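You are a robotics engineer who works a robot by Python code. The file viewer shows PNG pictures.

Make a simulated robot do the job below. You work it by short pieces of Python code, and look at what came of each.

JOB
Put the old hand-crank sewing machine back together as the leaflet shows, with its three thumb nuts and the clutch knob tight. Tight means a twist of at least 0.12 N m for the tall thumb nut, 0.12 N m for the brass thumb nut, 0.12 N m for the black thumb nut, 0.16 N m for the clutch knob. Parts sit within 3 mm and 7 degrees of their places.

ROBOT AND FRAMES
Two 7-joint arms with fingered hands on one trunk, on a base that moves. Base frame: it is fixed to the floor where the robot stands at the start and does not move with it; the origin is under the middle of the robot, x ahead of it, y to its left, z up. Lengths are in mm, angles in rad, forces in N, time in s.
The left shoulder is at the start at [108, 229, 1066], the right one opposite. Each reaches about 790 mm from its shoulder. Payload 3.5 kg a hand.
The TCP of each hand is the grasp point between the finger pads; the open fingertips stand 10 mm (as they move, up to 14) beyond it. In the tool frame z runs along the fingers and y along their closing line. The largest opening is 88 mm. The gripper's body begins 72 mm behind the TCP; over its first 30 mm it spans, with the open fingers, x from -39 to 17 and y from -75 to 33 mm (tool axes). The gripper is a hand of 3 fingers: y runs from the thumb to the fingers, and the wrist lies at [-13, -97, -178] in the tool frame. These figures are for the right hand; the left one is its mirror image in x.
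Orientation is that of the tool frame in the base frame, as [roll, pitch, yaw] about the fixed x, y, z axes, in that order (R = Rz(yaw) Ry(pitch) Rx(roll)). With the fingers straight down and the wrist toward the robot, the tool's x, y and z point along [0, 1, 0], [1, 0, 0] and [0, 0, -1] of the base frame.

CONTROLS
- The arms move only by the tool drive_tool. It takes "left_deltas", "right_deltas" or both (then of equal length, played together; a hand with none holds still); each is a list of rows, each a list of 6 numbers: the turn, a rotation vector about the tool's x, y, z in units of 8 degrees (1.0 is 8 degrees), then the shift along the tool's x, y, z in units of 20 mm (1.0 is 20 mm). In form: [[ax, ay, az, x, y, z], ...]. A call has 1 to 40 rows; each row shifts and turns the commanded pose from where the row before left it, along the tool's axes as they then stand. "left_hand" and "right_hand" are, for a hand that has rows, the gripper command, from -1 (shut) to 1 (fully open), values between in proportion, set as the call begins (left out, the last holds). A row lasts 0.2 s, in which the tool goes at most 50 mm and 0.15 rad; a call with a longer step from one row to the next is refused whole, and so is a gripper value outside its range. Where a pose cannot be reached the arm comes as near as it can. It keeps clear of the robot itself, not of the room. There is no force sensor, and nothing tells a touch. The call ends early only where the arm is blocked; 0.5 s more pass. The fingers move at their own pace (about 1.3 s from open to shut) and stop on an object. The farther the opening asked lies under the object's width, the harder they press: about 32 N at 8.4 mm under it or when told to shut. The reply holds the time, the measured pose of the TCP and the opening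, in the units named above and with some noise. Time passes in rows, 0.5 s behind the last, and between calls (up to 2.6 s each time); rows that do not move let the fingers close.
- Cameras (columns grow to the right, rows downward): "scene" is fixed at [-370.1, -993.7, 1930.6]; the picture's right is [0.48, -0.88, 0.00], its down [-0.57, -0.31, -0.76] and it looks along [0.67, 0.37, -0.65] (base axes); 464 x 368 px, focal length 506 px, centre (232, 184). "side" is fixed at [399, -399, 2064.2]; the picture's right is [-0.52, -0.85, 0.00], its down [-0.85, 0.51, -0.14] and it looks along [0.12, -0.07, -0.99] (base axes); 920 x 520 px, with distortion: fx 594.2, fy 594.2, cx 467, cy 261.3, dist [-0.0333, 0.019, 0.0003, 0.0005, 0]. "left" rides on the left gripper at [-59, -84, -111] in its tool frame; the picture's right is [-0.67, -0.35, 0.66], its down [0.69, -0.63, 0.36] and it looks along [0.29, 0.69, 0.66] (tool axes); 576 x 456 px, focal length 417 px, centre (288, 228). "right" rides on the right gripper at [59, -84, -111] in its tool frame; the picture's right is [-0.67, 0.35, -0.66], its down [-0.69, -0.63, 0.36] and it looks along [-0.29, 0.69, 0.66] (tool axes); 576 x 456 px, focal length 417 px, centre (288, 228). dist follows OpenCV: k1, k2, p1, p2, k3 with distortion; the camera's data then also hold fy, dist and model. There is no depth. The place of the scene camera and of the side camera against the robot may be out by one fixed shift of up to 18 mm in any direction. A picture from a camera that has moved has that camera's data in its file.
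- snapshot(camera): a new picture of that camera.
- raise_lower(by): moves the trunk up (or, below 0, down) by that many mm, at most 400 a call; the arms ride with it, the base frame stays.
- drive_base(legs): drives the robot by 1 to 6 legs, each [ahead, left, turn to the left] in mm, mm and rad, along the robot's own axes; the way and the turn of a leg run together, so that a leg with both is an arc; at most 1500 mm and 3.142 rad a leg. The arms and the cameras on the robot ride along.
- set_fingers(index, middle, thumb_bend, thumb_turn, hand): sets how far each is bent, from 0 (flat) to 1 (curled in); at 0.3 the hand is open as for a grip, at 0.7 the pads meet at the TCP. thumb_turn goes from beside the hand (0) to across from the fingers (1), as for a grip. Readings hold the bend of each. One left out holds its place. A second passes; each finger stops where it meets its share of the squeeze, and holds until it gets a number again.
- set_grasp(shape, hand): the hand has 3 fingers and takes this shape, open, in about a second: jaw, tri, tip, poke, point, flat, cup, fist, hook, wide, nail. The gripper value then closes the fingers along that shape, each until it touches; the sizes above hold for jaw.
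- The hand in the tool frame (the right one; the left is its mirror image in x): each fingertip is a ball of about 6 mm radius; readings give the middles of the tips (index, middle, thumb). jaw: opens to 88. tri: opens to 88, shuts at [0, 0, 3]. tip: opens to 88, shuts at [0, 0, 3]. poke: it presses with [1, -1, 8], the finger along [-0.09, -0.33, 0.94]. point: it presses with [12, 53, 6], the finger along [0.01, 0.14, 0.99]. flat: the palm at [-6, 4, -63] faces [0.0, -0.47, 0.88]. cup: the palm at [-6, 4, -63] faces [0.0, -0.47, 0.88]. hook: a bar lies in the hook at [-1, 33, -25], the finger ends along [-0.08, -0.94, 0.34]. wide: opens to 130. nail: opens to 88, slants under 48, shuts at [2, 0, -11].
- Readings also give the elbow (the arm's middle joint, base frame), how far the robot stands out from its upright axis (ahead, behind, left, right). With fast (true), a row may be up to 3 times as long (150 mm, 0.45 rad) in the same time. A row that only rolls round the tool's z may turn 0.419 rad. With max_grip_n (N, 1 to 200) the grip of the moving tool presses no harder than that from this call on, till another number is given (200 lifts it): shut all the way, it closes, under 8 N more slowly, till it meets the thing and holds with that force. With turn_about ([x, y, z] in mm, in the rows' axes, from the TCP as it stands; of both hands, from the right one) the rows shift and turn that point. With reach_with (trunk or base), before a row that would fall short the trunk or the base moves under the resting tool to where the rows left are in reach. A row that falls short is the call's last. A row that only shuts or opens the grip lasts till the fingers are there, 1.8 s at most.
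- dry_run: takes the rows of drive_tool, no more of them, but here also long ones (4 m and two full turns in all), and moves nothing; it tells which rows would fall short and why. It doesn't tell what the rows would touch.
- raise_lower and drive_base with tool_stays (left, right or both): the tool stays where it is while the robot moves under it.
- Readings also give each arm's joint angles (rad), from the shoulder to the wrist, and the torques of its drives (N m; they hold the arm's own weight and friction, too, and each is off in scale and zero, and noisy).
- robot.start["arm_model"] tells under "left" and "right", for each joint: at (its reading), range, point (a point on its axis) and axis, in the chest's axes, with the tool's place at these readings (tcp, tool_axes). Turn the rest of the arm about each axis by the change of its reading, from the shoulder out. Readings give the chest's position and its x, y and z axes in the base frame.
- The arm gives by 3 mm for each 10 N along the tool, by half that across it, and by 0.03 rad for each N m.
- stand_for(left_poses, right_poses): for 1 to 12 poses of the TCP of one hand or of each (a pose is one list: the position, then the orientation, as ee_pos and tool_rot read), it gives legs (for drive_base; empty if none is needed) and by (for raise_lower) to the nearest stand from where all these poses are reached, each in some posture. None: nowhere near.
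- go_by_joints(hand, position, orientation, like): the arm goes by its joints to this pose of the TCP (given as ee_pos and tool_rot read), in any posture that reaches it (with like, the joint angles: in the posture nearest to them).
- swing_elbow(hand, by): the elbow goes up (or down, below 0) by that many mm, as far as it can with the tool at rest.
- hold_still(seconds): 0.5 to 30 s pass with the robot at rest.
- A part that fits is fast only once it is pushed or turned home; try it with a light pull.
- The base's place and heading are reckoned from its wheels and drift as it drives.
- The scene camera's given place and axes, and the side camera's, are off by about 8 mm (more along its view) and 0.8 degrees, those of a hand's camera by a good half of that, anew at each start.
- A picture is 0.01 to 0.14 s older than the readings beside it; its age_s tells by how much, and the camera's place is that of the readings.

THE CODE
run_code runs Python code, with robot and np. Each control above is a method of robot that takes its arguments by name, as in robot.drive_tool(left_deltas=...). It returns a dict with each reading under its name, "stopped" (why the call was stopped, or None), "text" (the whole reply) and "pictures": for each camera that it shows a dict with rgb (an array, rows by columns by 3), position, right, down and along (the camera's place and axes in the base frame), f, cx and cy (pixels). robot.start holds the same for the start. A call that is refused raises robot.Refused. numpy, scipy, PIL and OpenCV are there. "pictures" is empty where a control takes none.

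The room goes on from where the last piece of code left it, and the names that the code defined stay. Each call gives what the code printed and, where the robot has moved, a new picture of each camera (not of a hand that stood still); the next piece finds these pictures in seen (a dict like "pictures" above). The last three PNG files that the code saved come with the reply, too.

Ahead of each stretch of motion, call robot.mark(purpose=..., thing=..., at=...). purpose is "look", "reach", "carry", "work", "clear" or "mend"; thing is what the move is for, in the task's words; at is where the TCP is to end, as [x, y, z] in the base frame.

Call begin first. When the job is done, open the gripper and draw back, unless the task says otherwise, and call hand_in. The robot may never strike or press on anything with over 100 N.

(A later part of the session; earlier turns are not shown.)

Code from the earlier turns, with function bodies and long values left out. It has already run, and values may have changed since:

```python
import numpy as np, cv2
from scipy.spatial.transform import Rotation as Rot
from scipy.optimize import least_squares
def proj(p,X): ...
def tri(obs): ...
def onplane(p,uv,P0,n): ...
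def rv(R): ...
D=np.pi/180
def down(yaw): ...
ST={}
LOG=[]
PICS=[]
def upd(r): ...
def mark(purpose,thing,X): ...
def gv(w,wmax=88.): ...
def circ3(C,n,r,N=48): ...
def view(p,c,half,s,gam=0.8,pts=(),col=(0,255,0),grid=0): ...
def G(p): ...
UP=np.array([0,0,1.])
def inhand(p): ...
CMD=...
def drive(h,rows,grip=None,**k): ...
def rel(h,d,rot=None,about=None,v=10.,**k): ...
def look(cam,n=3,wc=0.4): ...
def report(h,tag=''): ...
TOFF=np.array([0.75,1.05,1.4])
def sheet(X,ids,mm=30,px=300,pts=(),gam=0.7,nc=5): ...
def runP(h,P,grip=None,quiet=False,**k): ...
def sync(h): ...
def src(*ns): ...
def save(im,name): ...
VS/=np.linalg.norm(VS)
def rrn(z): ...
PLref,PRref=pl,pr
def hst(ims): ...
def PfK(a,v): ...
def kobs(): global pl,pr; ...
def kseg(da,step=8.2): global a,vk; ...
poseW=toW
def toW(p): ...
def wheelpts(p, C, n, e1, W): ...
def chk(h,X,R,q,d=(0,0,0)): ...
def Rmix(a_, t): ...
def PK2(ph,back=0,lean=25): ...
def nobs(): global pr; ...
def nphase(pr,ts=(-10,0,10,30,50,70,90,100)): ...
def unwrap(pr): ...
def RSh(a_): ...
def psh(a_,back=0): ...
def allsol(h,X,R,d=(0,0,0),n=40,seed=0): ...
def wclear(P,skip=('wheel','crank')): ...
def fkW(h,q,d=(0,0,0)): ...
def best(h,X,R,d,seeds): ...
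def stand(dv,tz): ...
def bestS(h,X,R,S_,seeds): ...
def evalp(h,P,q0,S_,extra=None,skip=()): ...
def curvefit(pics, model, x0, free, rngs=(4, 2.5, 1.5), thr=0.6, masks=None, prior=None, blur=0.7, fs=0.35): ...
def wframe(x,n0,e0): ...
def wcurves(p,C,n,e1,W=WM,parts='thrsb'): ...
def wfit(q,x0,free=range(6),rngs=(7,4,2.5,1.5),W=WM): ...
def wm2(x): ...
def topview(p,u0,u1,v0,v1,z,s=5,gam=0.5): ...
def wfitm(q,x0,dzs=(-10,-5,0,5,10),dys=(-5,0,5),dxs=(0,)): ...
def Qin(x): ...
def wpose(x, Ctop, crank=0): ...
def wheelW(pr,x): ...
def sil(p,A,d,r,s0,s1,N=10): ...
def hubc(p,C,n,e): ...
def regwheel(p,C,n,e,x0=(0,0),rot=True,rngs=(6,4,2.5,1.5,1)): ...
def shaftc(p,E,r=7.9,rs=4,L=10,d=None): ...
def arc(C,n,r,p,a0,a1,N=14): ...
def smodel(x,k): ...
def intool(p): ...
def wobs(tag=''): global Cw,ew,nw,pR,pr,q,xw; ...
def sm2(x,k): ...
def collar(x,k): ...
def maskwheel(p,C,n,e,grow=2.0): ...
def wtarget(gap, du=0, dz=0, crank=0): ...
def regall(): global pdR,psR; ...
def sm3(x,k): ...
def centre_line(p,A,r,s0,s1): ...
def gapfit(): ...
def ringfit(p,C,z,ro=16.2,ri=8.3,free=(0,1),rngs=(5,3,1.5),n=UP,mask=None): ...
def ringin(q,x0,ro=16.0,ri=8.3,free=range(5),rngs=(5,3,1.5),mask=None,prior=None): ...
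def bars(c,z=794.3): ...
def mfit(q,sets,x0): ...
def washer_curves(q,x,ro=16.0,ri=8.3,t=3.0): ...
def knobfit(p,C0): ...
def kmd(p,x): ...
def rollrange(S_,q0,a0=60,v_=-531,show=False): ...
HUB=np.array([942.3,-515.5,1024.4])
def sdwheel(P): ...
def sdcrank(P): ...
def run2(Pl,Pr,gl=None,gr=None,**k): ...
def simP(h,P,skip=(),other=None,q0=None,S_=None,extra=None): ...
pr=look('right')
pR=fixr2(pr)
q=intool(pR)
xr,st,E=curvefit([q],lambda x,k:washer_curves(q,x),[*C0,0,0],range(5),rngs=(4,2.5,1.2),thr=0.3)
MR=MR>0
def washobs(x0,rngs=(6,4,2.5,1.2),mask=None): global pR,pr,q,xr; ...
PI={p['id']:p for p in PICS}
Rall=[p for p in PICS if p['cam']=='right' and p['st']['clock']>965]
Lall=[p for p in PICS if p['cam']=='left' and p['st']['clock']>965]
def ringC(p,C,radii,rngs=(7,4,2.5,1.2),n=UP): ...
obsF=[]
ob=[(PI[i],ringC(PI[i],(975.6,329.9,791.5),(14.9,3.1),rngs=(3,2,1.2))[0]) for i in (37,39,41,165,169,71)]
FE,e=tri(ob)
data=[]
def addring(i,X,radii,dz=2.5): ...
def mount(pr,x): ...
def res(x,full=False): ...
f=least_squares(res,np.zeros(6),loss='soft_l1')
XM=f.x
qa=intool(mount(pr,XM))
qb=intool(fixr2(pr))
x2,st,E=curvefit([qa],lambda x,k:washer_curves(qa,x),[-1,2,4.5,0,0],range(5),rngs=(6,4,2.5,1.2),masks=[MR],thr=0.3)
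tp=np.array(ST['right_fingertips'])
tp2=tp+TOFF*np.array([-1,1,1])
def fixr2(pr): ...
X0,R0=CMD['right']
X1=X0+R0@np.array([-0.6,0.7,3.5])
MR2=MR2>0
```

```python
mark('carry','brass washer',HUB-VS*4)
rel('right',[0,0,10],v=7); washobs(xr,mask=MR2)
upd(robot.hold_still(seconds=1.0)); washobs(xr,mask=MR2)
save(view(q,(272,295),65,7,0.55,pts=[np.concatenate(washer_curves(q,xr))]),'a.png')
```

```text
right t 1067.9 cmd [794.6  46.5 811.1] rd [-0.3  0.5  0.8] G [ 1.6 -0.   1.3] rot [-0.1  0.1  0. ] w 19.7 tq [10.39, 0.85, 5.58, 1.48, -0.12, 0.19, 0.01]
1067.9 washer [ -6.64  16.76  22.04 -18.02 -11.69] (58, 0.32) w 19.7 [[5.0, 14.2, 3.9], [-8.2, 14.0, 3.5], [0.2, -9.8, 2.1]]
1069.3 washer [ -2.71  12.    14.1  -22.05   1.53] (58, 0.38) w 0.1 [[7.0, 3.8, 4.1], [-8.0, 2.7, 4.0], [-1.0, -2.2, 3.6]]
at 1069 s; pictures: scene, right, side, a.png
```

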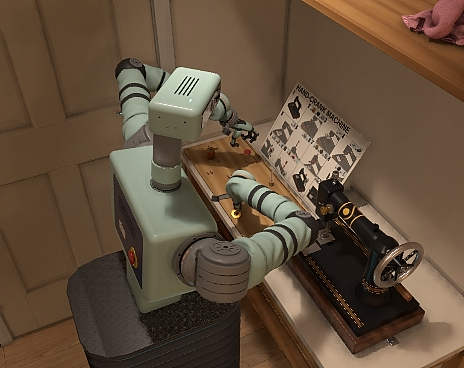

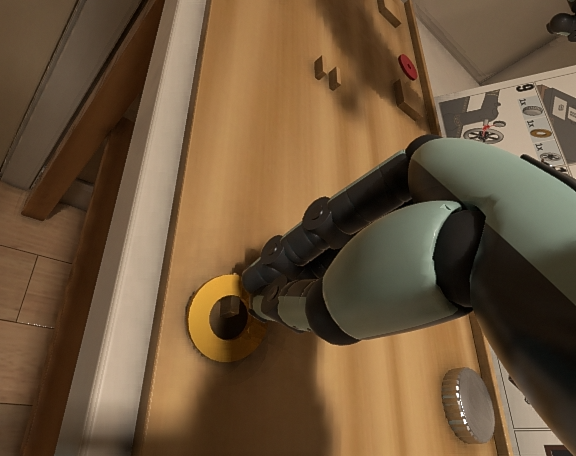

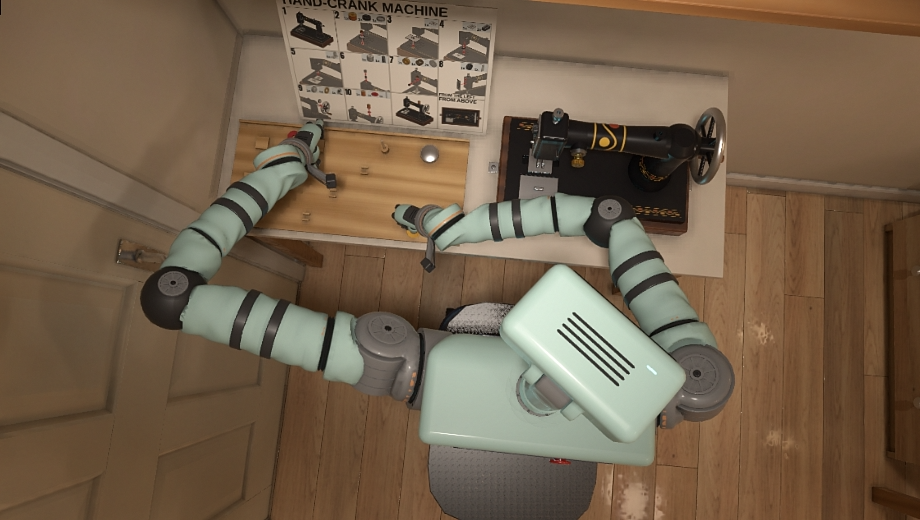

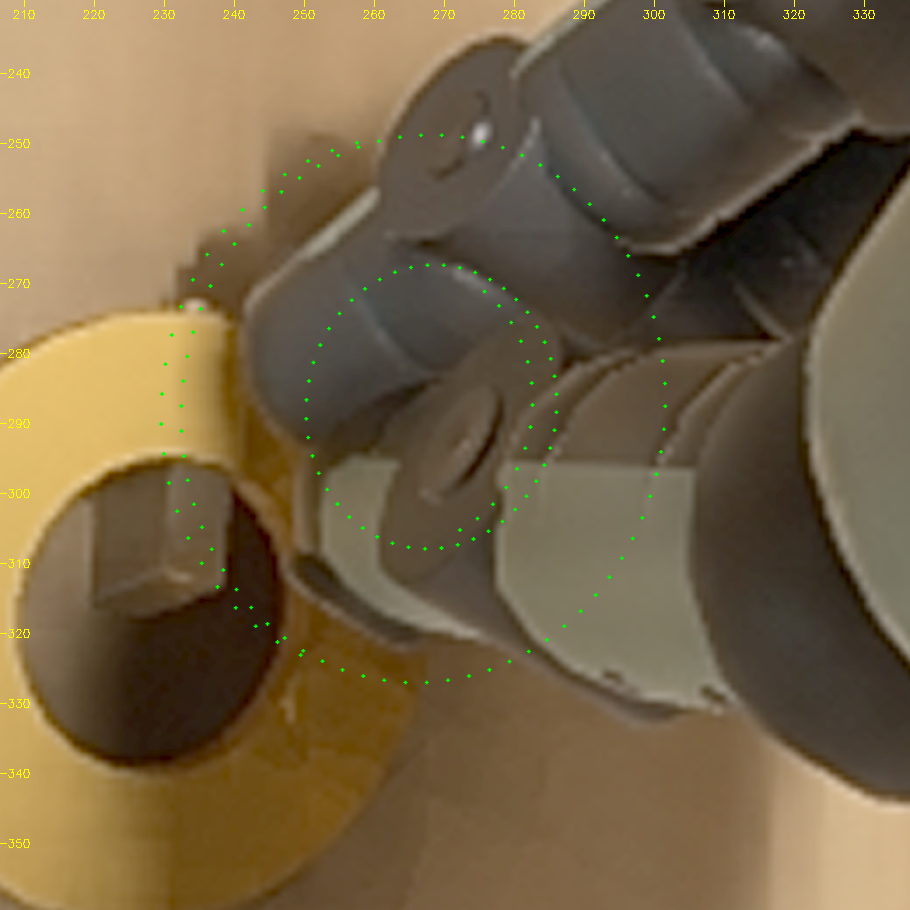

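```python
Rs=[p for p in PICS if p['cam']=='right'][-3:]
MR3=np.zeros((456,576),np.uint8); cv2.fillPoly(MR3,[np.array([(576,160),(420,128),(240,265),(240,292),(248,312),(265,325),(320,345),(576,456)])],1); MR3=MR3>0
b=[]
for rx in (20,35,50):
  for ry in(-20,0,15):
    C0=onplane(q,(228,317),np.array([0,0,12.]),UP)
    x,st,E=curvefit([q],lambda x,k:washer_curves(q,x),[*C0,rx,ry],range(5),rngs=(7,4,2.5,1.2),masks=[MR3],thr=0.3); b.append((st[0]/(0.3+st[1]),x,st))
b.sort(key=lambda t:-t[0])
for t in b[:4]:
    n=Rot.from_rotvec(np.array([t[1][3],t[1][4],0])*D).as_matrix()@np.array([0,0,-1.]); cW=circ3(t[1][:3]-3*n,n,16)@pR['Rg'].T+pR['Xg']; print(t[1].round(1),t[2],(pR['Xg']+pR['Rg']@t[1][:3]).round(1),(pR['Rg']@n).round(2),'low',cW[cW[:,2].argmin()].round(1),'high',cW[cW[:,2].argmax()].round(1))
xr=b[0][1]
save(hst([view(p,(255,300),75,4,0.55) for p in Rs[:2]]+[view(q,(255,300),75,4,0.55,pts=[np.concatenate(washer_curves(q,xr))])]),'a.png')
ps=look('scene',n=8); save(view(ps,(237,210),16,24,0.7),'b.png')
```

```text
[  5.   -9.6  15.5 -20.5   0.2] (114, 0.13) [786.1  40.3 796.3] [-0.16 -0.31  0.94] low [779.6  28.  787.9] high [793.6  54.5 799. ]
[  5.   -9.7  15.4 -20.7   0.4] (112, 0.13) [786.1  40.3 796.3] [-0.16 -0.31  0.94] low [779.5  28.  787.9] high [793.6  54.5 799.1]
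[  3.6  -7.9  18.7 -16.9  -9.3] (98, 0.34) [788.1  41.2 793. ] [-0.27 -0.18  0.94] low [775.9  34.  785. ] high [802.   49.4 795.5]
[  9.1 -12.9  10.1  51.4  18.4] (79, 0.33) [780.9  39.4 801.6] [0.6  0.55 0.58] low [786.6  43.3 786.9] high [771.7  32.2 812.9]
at 1070 s; pictures: a.png, b.png
```

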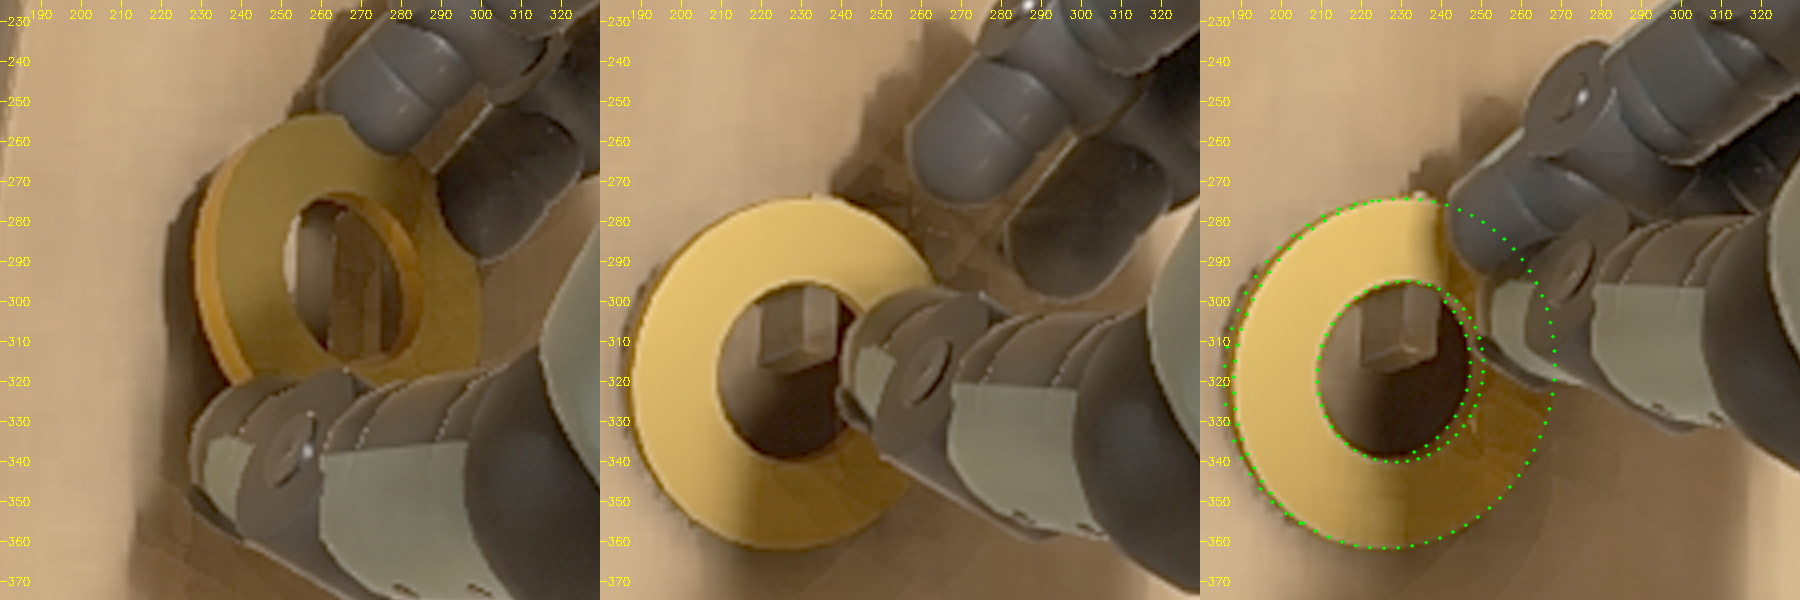

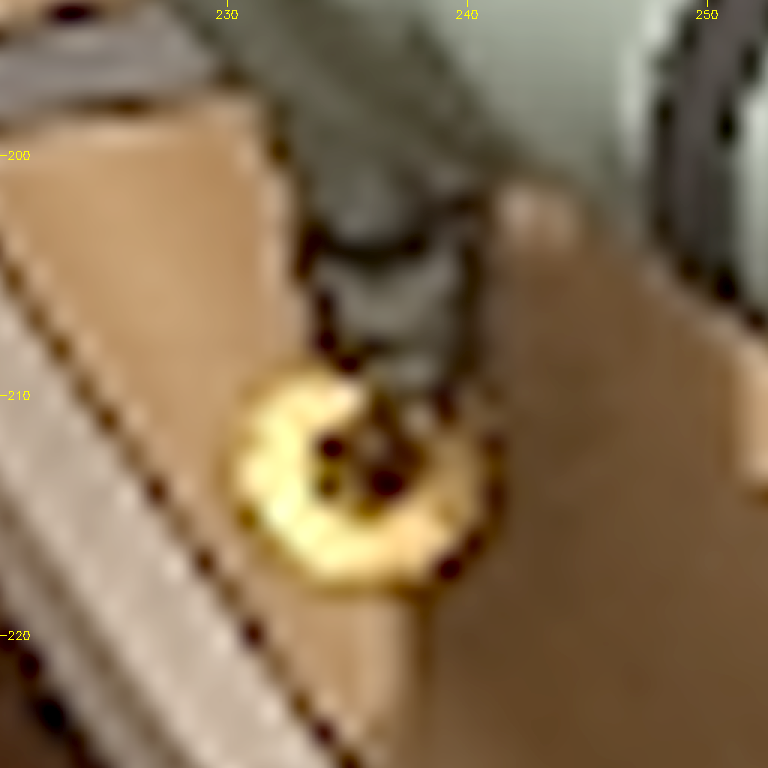

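```python
PI={p['id']:p for p in PICS}
ids=[p['id'] for p in PICS if p['cam']=='left' and 320<=p['id']<=352 and p['st'].get('left_shape')=='tri']
ims=[]
for i in ids:
    p=PI[i]; s=p['st']; print(i,s['clock'],s['left_width'],s['left_fingertips'])
    im=view(inhand(p),(305,293),50,3,0.55); cv2.putText(im,'%d %.0f'%(i,s['clock']),(180,290),0,0.6,(0,255,255),1); ims.append(im)
while len(ims)%6: ims.append(np.zeros_like(ims[0]))
save(np.vstack([np.hstack(ims[i:i+6]) for i in range(0,len(ims),6)]),'a.png')
```

```text
324 530.1 35.8 [[-6.7, 23.9, 2.9], [6.6, 24.1, 3.1], [0.4, -24.5, 3.0]]
325 531.6 18.5 [[-6.4, 15.0, 4.4], [7.4, 13.7, 2.3], [0.0, -15.3, 3.1]]
326 532.7 18.0 [[-6.4, 15.0, 4.4], [7.4, 13.7, 2.3], [0.0, -15.3, 3.1]]
327 534.7 18.0 [[-6.4, 15.0, 4.4], [7.4, 13.7, 2.3], [0.0, -15.3, 3.1]]
328 542.4 17.6 [[-7.0, 14.7, 3.4], [6.9, 13.4, 3.4], [0.0, -15.3, 3.1]]
330 543.7 17.6 [[-7.0, 14.7, 3.4], [6.9, 13.4, 3.4], [0.0, -15.3, 3.1]]
332 545.3 18.6 [[-7.7, 14.1, 3.6], [7.9, 12.1, 2.2], [-0.2, -17.5, 1.2]]
334 546.8 18.6 [[-7.7, 14.1, 3.6], [7.9, 12.1, 2.2], [-0.2, -17.5, 1.2]]
343 574.6 35.9 [[-7.2, 24.2, 3.8], [6.8, 24.2, 3.4], [0.0, -25.1, 3.0]]
344 579.6 18.0 [[-7.5, 13.2, 4.3], [6.8, 15.8, 3.0], [0.1, -15.8, 1.2]]
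345 587.1 16.8 [[-7.9, 11.5, 3.0], [7.7, 15.1, 2.9], [-1.5, -16.5, 2.5]]
347 588.6 16.8 [[-7.9, 11.5, 3.0], [7.7, 15.1, 2.9], [-1.5, -16.5, 2.5]]
349 590.3 16.9 [[-7.9, 11.5, 3.0], [7.7, 15.1, 2.9], [-1.0, -15.4, 3.1]]
351 591.3 16.9 [[-7.9, 11.5, 3.0], [7.7, 15.1, 2.9], [-1.0, -15.4, 3.1]]
at 1070 s; pictures: a.png
```

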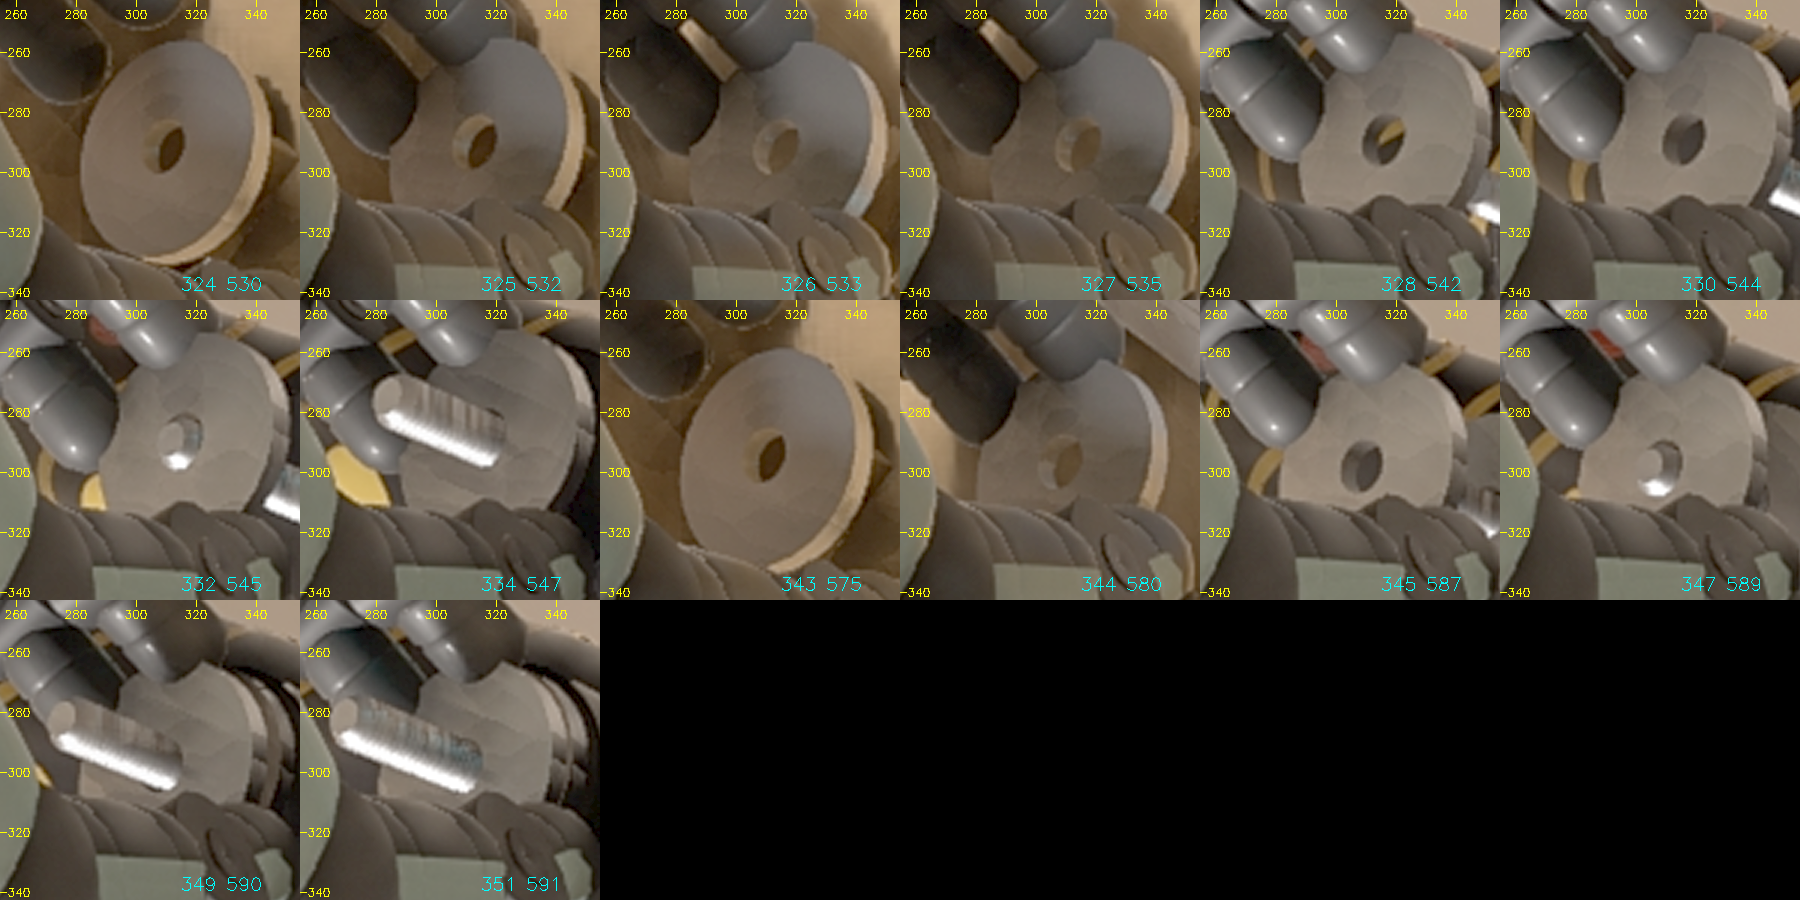

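```python
import inspect
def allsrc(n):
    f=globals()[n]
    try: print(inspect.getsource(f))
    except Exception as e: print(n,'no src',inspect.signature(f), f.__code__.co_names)
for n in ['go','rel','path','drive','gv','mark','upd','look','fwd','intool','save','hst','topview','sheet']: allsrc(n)
pr=look('right'); pR=fixr2(pr)
print(TOFF, ST['right_fingertips'], ST['right_width'])
print([k for k in ST.keys()])
save(view(pr,(288,228),(288,228),2.0),'a.png') if True else None
```

```text
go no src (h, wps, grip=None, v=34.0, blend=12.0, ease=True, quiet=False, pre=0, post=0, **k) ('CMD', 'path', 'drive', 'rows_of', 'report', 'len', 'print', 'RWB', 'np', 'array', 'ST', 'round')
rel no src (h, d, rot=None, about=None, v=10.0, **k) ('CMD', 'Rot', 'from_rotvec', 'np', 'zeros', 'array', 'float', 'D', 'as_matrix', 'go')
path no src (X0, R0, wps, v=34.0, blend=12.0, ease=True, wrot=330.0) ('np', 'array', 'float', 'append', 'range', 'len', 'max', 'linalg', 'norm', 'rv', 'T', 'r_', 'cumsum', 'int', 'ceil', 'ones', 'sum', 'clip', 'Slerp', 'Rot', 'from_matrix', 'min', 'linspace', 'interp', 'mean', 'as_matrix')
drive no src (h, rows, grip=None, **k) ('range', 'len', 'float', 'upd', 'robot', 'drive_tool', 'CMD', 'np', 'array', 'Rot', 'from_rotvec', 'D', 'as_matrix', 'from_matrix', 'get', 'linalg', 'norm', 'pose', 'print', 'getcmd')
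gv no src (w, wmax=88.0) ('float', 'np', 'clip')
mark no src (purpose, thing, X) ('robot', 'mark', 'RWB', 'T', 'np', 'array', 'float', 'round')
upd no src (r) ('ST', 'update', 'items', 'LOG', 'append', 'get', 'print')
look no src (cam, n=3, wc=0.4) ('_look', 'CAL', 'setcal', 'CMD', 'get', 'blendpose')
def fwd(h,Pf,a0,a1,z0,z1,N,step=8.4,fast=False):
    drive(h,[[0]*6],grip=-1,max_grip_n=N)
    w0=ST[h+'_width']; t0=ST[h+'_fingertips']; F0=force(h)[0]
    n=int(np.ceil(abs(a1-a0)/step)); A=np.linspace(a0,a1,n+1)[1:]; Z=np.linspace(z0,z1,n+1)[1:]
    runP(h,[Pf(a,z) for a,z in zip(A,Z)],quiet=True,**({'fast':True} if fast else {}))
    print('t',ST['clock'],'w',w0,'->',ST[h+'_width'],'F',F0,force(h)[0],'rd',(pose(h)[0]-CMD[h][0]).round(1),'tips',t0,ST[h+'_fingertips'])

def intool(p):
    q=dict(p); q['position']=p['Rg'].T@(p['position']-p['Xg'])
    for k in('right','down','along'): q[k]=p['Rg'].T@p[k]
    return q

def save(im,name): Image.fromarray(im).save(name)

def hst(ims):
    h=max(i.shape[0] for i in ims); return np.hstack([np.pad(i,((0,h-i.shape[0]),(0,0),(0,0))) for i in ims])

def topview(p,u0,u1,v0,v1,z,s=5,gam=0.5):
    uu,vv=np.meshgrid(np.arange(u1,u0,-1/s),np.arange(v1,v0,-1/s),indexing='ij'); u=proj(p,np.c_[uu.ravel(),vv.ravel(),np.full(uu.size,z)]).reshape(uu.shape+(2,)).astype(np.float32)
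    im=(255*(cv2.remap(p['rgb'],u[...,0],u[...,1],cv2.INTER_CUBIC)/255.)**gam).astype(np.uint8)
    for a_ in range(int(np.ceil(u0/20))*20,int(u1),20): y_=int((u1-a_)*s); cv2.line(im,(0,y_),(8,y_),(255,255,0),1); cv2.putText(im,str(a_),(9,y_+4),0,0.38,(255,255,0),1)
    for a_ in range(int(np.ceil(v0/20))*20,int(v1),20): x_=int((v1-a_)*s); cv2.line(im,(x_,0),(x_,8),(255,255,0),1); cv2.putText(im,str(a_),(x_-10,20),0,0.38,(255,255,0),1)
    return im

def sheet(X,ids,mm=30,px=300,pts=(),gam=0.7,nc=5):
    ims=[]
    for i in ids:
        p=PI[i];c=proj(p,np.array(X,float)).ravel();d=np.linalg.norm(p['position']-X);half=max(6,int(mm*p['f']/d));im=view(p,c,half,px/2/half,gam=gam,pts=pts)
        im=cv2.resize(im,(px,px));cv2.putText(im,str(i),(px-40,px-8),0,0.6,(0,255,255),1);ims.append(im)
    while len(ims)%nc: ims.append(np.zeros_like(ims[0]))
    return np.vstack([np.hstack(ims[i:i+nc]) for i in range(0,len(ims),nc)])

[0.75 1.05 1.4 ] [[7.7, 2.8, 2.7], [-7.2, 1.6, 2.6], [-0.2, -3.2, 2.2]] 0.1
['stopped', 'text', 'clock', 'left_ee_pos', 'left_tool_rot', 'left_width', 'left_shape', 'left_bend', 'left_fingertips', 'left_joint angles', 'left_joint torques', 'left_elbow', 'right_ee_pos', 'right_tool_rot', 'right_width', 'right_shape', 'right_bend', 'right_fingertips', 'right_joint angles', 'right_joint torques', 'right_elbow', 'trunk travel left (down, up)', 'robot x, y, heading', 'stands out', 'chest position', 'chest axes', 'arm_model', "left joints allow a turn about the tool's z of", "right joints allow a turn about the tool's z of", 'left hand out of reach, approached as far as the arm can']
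at 1070 s; pictures: a.png
```

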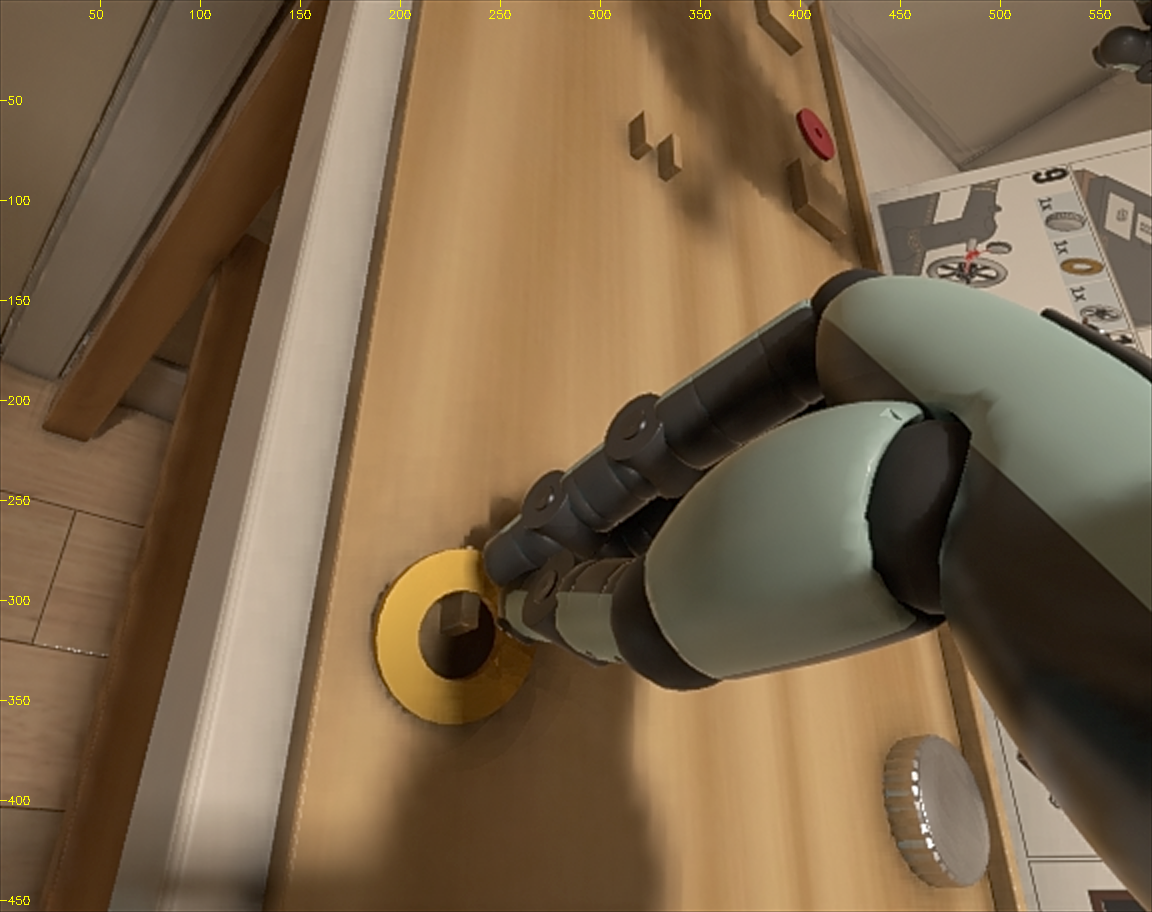

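```python
print(len(LOG))
for s in LOG[-16:]:
    X,R=poseW(s,'right')
    print(s['clock'],s.get('right_shape'),X.round(1),(rv(R@down(62).T)/D).round(1),s['right_width'],s['right_fingertips'],s['right_bend'])
print('left tri samples')
seen_=set()
for s in LOG:
    for h in('left','right'):
        if 'tri' in str(s.get(h+'_shape')):
            k=(h,round(s[h+'_width']/3))
            if k not in seen_: seen_.add(k); print(h,s['clock'],s[h+'_width'],s[h+'_fingertips'])
print('nail right')
seen_=set()
for s in LOG:
    for h in('right',):
        if 'nail' in str(s.get(h+'_shape')):
            k=(h,round(s[h+'_width']/3))
            if k not in seen_: seen_.add(k); print(h,s['clock'],s[h+'_width'],s[h+'_fingertips'])
```

```text
554
1039.4 tip [ 940.3 -509.4 1026.8] [88.1 -8.   0.6] 45.7 [[0.1, 29.4, 3.1], [-7.7, -3.4, -40.0], [0.1, -28.7, 1.8]] [0.49, 0.93, 0.5, 1.0]
1040.7 tip [ 940.3 -509.7 1026.7] [88.2 -7.8  0.7] 45.7 [[0.1, 29.4, 3.1], [-7.7, -3.4, -40.0], [0.1, -28.7, 1.8]] [0.49, 0.93, 0.5, 1.0]
1043.4 tip [ 940.3 -509.9 1026.7] [88.2 -7.8  0.8] 45.5 [[0.1, 29.4, 3.1], [-7.7, -3.4, -40.0], [0.1, -28.7, 1.8]] [0.49, 0.93, 0.5, 1.0]
1044.3 tip [ 940.3 -509.7 1026.7] [88.2 -7.9  0.7] 45.5 [[0.1, 29.4, 3.1], [-7.7, -3.4, -40.0], [0.1, -28.7, 1.8]] [0.49, 0.93, 0.5, 1.0]
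1046.7 tip [ 940.4 -509.8 1026.6] [88.2 -7.9  0.7] 45.5 [[0.1, 29.4, 3.1], [-7.7, -3.4, -40.0], [0.1, -28.7, 1.8]] [0.49, 0.93, 0.5, 1.0]
1047.8 tip [ 940.7 -509.9 1026.4] [88.2 -7.9  0.7] 45.5 [[0.1, 29.4, 3.1], [-7.7, -3.4, -40.0], [0.1, -28.7, 1.8]] [0.49, 0.93, 0.5, 1.0]
1049.1 tip [ 940.2 -509.9 1026.6] [88.2 -7.9  0.7] 45.5 [[0.1, 29.4, 3.1], [-7.7, -3.4, -40.0], [0.1, -28.7, 1.8]] [0.49, 0.93, 0.5, 1.0]
1050.3 tip [ 940.1 -510.1 1026.7] [88.2 -7.9  0.7] 45.5 [[0.1, 29.4, 3.1], [-7.7, -3.4, -40.0], [0.1, -28.7, 1.8]] [0.49, 0.93, 0.5, 1.0]
1051.7 tip [ 940.5 -509.9 1026.6] [88.2 -7.9  0.7] 45.5 [[0.1, 29.4, 3.1], [-7.7, -3.4, -40.0], [0.1, -28.7, 1.8]] [0.49, 0.93, 0.5, 1.0]
1058.1 tip [795.4  47.3 838.8] [-0.2  0.   0.1] 45.4 [[0.1, 29.4, 3.1], [-7.7, -3.4, -40.0], [0.1, -28.7, 1.8]] [0.49, 0.93, 0.5, 1.0]
1059.0 tri [795.5  47.2 838.8] [-0.2  0.   0.1] 79.9 [[6.6, 49.0, 1.5], [-8.2, 47.1, 4.1], [-0.6, -49.5, 0.9]] [0.31, 0.33, 0.34, 0.98]
1064.5 tri [794.3  46.6 804.3] [-0.2  0.   0.1] 41.7 [[6.7, 27.0, 2.9], [-7.8, 27.3, 2.2], [-0.1, -27.7, 3.1]] [0.51, 0.51, 0.51, 1.0]
1065.3 tri [795.6  47.8 802.1] [-0.2  0.   0.1] 36.9 [[6.5, 24.0, 2.8], [-7.4, 24.1, 3.3], [0.1, -25.8, 2.5]] [0.53, 0.53, 0.53, 1.0]
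1066.6 tri [795.7  47.8 802. ] [-0.2  0.   0.1] 26.0 [[7.1, 18.6, 3.0], [-8.1, 18.2, 3.2], [-0.8, -18.9, 1.6]] [0.59, 0.59, 0.58, 1.0]
1067.9 tri [794.3  47.  811.9] [-0.1 -0.   0.1] 19.7 [[5.8, 13.1, 2.5], [-7.5, 12.9, 2.1], [1.0, -10.9, 0.7]] [0.65, 0.64, 0.62, 1.0]
1069.3 tri [794.3  46.8 811.8] [-0.2  0.1  0.1] 0.1 [[7.7, 2.8, 2.7], [-7.2, 1.6, 2.6], [-0.2, -3.2, 2.2]] [0.7, 0.71, 0.7, 1.0]
left tri samples
left 279.4 80.8 [[-6.5, 48.9, 3.3], [7.9, 44.3, 4.0], [1.1, -50.2, 0.5]]
left 282.0 23.6 [[-7.0, 18.2, 2.8], [8.1, 17.7, 3.7], [0.2, -19.6, 2.7]]
left 284.9 3.7 [[-6.1, 8.6, 3.8], [7.2, 6.7, 2.7], [-0.7, -6.6, 2.0]]
left 290.9 1.5 [[-8.7, 9.0, 3.8], [8.5, 4.8, 3.4], [-0.7, -5.6, 2.3]]
left 296.6 31.8 [[-8.1, 22.1, 2.9], [7.4, 21.5, 2.8], [0.5, -21.6, 2.6]]
left 305.2 12.2 [[-6.4, 9.7, 3.5], [6.9, 12.0, 2.9], [0.2, -11.9, 2.7]]
left 320.3 9.4 [[-7.7, 9.2, 2.9], [8.0, 10.7, 3.4], [0.4, -13.9, 3.6]]
left 345.5 13.7 [[-7.1, 9.8, 4.0], [7.6, 11.0, 3.1], [-0.1, -15.0, 1.2]]
left 351.1 22.3 [[-6.2, 19.6, 4.2], [7.0, 18.9, 3.1], [0.4, -19.2, 2.2]]
left 375.7 5.8 [[-10.4, 4.8, 3.2], [9.1, 11.5, 2.8], [0.3, -9.4, 2.1]]
left 527.7 77.4 [[-6.7, 48.8, 1.9], [6.6, 43.0, 3.4], [-2.3, -49.1, 1.7]]
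left 530.1 35.8 [[-6.7, 23.9, 2.9], [6.6, 24.1, 3.1], [0.4, -24.5, 3.0]]
left 531.6 18.5 [[-6.4, 15.0, 4.4], [7.4, 13.7, 2.3], [0.0, -15.3, 3.1]]
left 548.8 38.6 [[-7.2, 26.3, 3.1], [7.1, 25.3, 3.2], [0.6, -27.2, 3.6]]
left 572.4 86.1 [[-7.5, 49.7, 2.0], [8.1, 46.1, 3.0], [-0.9, -50.4, 2.0]]
left 601.1 26.7 [[-6.7, 19.2, 2.9], [6.5, 19.4, 3.4], [-0.1, -19.3, 1.7]]
left 660.3 29.3 [[-8.0, 20.5, 3.3], [6.7, 22.1, 4.3], [0.0, -21.3, 2.9]]
left 802.3 52.8 [[-7.6, 31.4, 4.0], [7.2, 32.2, 3.2], [0.3, -33.2, 3.3]]
right 1059.0 79.9 [[6.6, 49.0, 1.5], [-8.2, 47.1, 4.1], [-0.6, -49.5, 0.9]]
right 1064.5 41.7 [[6.7, 27.0, 2.9], [-7.8, 27.3, 2.2], [-0.1, -27.7, 3.1]]
right 1065.3 36.9 [[6.5, 24.0, 2.8], [-7.4, 24.1, 3.3], [0.1, -25.8, 2.5]]
right 1066.6 26.0 [[7.1, 18.6, 3.0], [-8.1, 18.2, 3.2], [-0.8, -18.9, 1.6]]
right 1067.9 19.7 [[5.8, 13.1, 2.5], [-7.5, 12.9, 2.1], [1.0, -10.9, 0.7]]
right 1069.3 0.1 [[7.7, 2.8, 2.7], [-7.2, 1.6, 2.6], [-0.2, -3.2, 2.2]]
nail right
at 1070 s; pictures: none, as the robot has not moved
```

```python
report('right')
print(len(PI), type(PICS), XM)
for i in range(len(PI)-14,len(PI)):
    p=PI[i]; print(i,{k:(p[k] if np.isscalar(p[k]) else None) for k in p.keys() if k not in('rgb','position','right','down','along','f','cx','cy')}, p['position'].round(1))
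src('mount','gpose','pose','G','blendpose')
```

```text
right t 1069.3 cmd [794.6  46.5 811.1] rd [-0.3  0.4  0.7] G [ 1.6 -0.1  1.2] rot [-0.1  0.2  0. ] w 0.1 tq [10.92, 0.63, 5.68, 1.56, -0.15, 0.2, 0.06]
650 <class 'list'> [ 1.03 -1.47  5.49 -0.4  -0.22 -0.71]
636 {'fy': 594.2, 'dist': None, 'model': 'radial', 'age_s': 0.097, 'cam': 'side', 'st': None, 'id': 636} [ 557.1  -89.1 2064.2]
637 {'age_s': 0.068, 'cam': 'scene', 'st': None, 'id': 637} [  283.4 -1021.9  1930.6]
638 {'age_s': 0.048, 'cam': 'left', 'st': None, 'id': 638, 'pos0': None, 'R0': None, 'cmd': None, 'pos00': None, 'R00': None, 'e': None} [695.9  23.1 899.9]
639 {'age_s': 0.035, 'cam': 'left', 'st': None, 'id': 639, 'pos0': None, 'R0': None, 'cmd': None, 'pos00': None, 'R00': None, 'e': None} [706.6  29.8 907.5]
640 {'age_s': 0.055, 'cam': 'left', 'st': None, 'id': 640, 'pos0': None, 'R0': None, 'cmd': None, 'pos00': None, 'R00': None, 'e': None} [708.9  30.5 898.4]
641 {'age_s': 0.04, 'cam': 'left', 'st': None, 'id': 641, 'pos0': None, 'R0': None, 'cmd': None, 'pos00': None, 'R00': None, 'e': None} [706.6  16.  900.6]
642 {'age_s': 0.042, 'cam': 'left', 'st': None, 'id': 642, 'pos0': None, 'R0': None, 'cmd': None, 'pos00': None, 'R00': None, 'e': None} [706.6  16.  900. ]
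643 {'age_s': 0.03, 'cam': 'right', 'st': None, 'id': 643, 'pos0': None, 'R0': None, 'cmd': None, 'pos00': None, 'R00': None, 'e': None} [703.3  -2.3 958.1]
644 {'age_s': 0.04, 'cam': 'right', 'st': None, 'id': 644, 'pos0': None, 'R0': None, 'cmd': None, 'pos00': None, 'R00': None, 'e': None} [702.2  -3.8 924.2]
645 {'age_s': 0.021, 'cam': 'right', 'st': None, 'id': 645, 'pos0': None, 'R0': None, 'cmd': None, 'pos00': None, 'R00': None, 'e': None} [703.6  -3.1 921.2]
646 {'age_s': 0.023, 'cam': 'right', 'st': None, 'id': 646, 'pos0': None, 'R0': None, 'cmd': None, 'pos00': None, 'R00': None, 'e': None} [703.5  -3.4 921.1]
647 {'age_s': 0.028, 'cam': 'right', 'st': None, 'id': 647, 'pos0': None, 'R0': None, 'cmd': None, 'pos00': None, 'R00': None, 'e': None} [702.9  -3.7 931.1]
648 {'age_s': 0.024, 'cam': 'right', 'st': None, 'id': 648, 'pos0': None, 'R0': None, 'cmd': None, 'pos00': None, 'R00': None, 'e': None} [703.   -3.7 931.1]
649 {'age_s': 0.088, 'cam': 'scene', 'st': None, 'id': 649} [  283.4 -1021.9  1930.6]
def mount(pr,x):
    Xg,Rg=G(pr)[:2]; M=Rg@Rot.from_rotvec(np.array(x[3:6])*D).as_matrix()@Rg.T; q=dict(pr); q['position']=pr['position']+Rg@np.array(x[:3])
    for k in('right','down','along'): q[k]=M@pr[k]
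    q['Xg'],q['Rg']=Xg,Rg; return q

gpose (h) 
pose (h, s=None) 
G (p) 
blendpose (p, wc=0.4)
at 1070 s; pictures: none, as the robot has not moved
```

```python
def ballsil(q,c,r=6.0,n=40):
    c=np.array(c,float); d=c-q['position']; d/=np.linalg.norm(d); return circ3(c,d,r,n)
ims=[]
for i in (644,645,646,647):
    p=fixr2(PI[i]); q=intool(p); s=PI[i]['st']
    tips=np.array(s['right_fingertips'])
    print(i,s['clock'],'Xg',p['Xg'].round(1),tips.tolist())
    x0=p['Rg'].T@(np.array([797.1,50.8,797.3])-p['Xg'])
    xx,st_,E=curvefit([q],lambda x,k:washer_curves(q,x),np.r_[x0,0,0],range(5),rngs=(10,6,4,2.5,1.2),masks=[MR],thr=0.3)
    print('   x0',x0.round(1),'fit',xx.round(1),st_,'W',(p['Xg']+p['Rg']@xx[:3]).round(1))
    ims.append(view(q,proj(q,np.array([0,0,2.])).ravel(),(90,90),5,gam=0.55,pts=[np.concatenate([ballsil(q,t) for t in tips]),np.concatenate(washer_curves(q,xx))]))
save(np.vstack([hst(ims[:2]),hst(ims[2:])]),'a.png')
```

```text
644 1064.5 Xg [794.2  46.5 804.8] [[6.7, 27.0, 2.9], [-7.8, 27.3, 2.2], [-0.1, -27.7, 3.1]]
   x0 [-0.5  5.2  7.5] fit [-0.4  1.9  4.9  0.2  0.3] (122, 0.17) W [795.5  47.9 799.9]
645 1065.3 Xg [795.7  47.1 801.9] [[6.5, 24.0, 2.8], [-7.4, 24.1, 3.3], [0.1, -25.8, 2.5]]
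   x0 [0.5 4.  4.6] fit [0.6 1.2 1.9 0.3 0.2] (120, 0.19) W [795.8  48.4 800. ]
646 1066.6 Xg [795.7  46.7 801.7] [[7.1, 18.6, 3.0], [-8.1, 18.2, 3.2], [-0.8, -18.9, 1.6]]
   x0 [0.7 4.3 4.4] fit [ 1.9 -0.   1.7  0.4  0.8] (116, 0.21) W [794.   47.6 800. ]
647 1067.9 Xg [795.   46.6 811.8] [[5.8, 13.1, 2.5], [-7.5, 12.9, 2.1], [1.0, -10.9, 0.7]]
   x0 [ 0.2  4.7 14.5] fit [-1.1  1.5  9.2 16.6 -2.6] (77, 0.56) W [796.7  47.4 802.5]
at 1070 s; pictures: a.png
```

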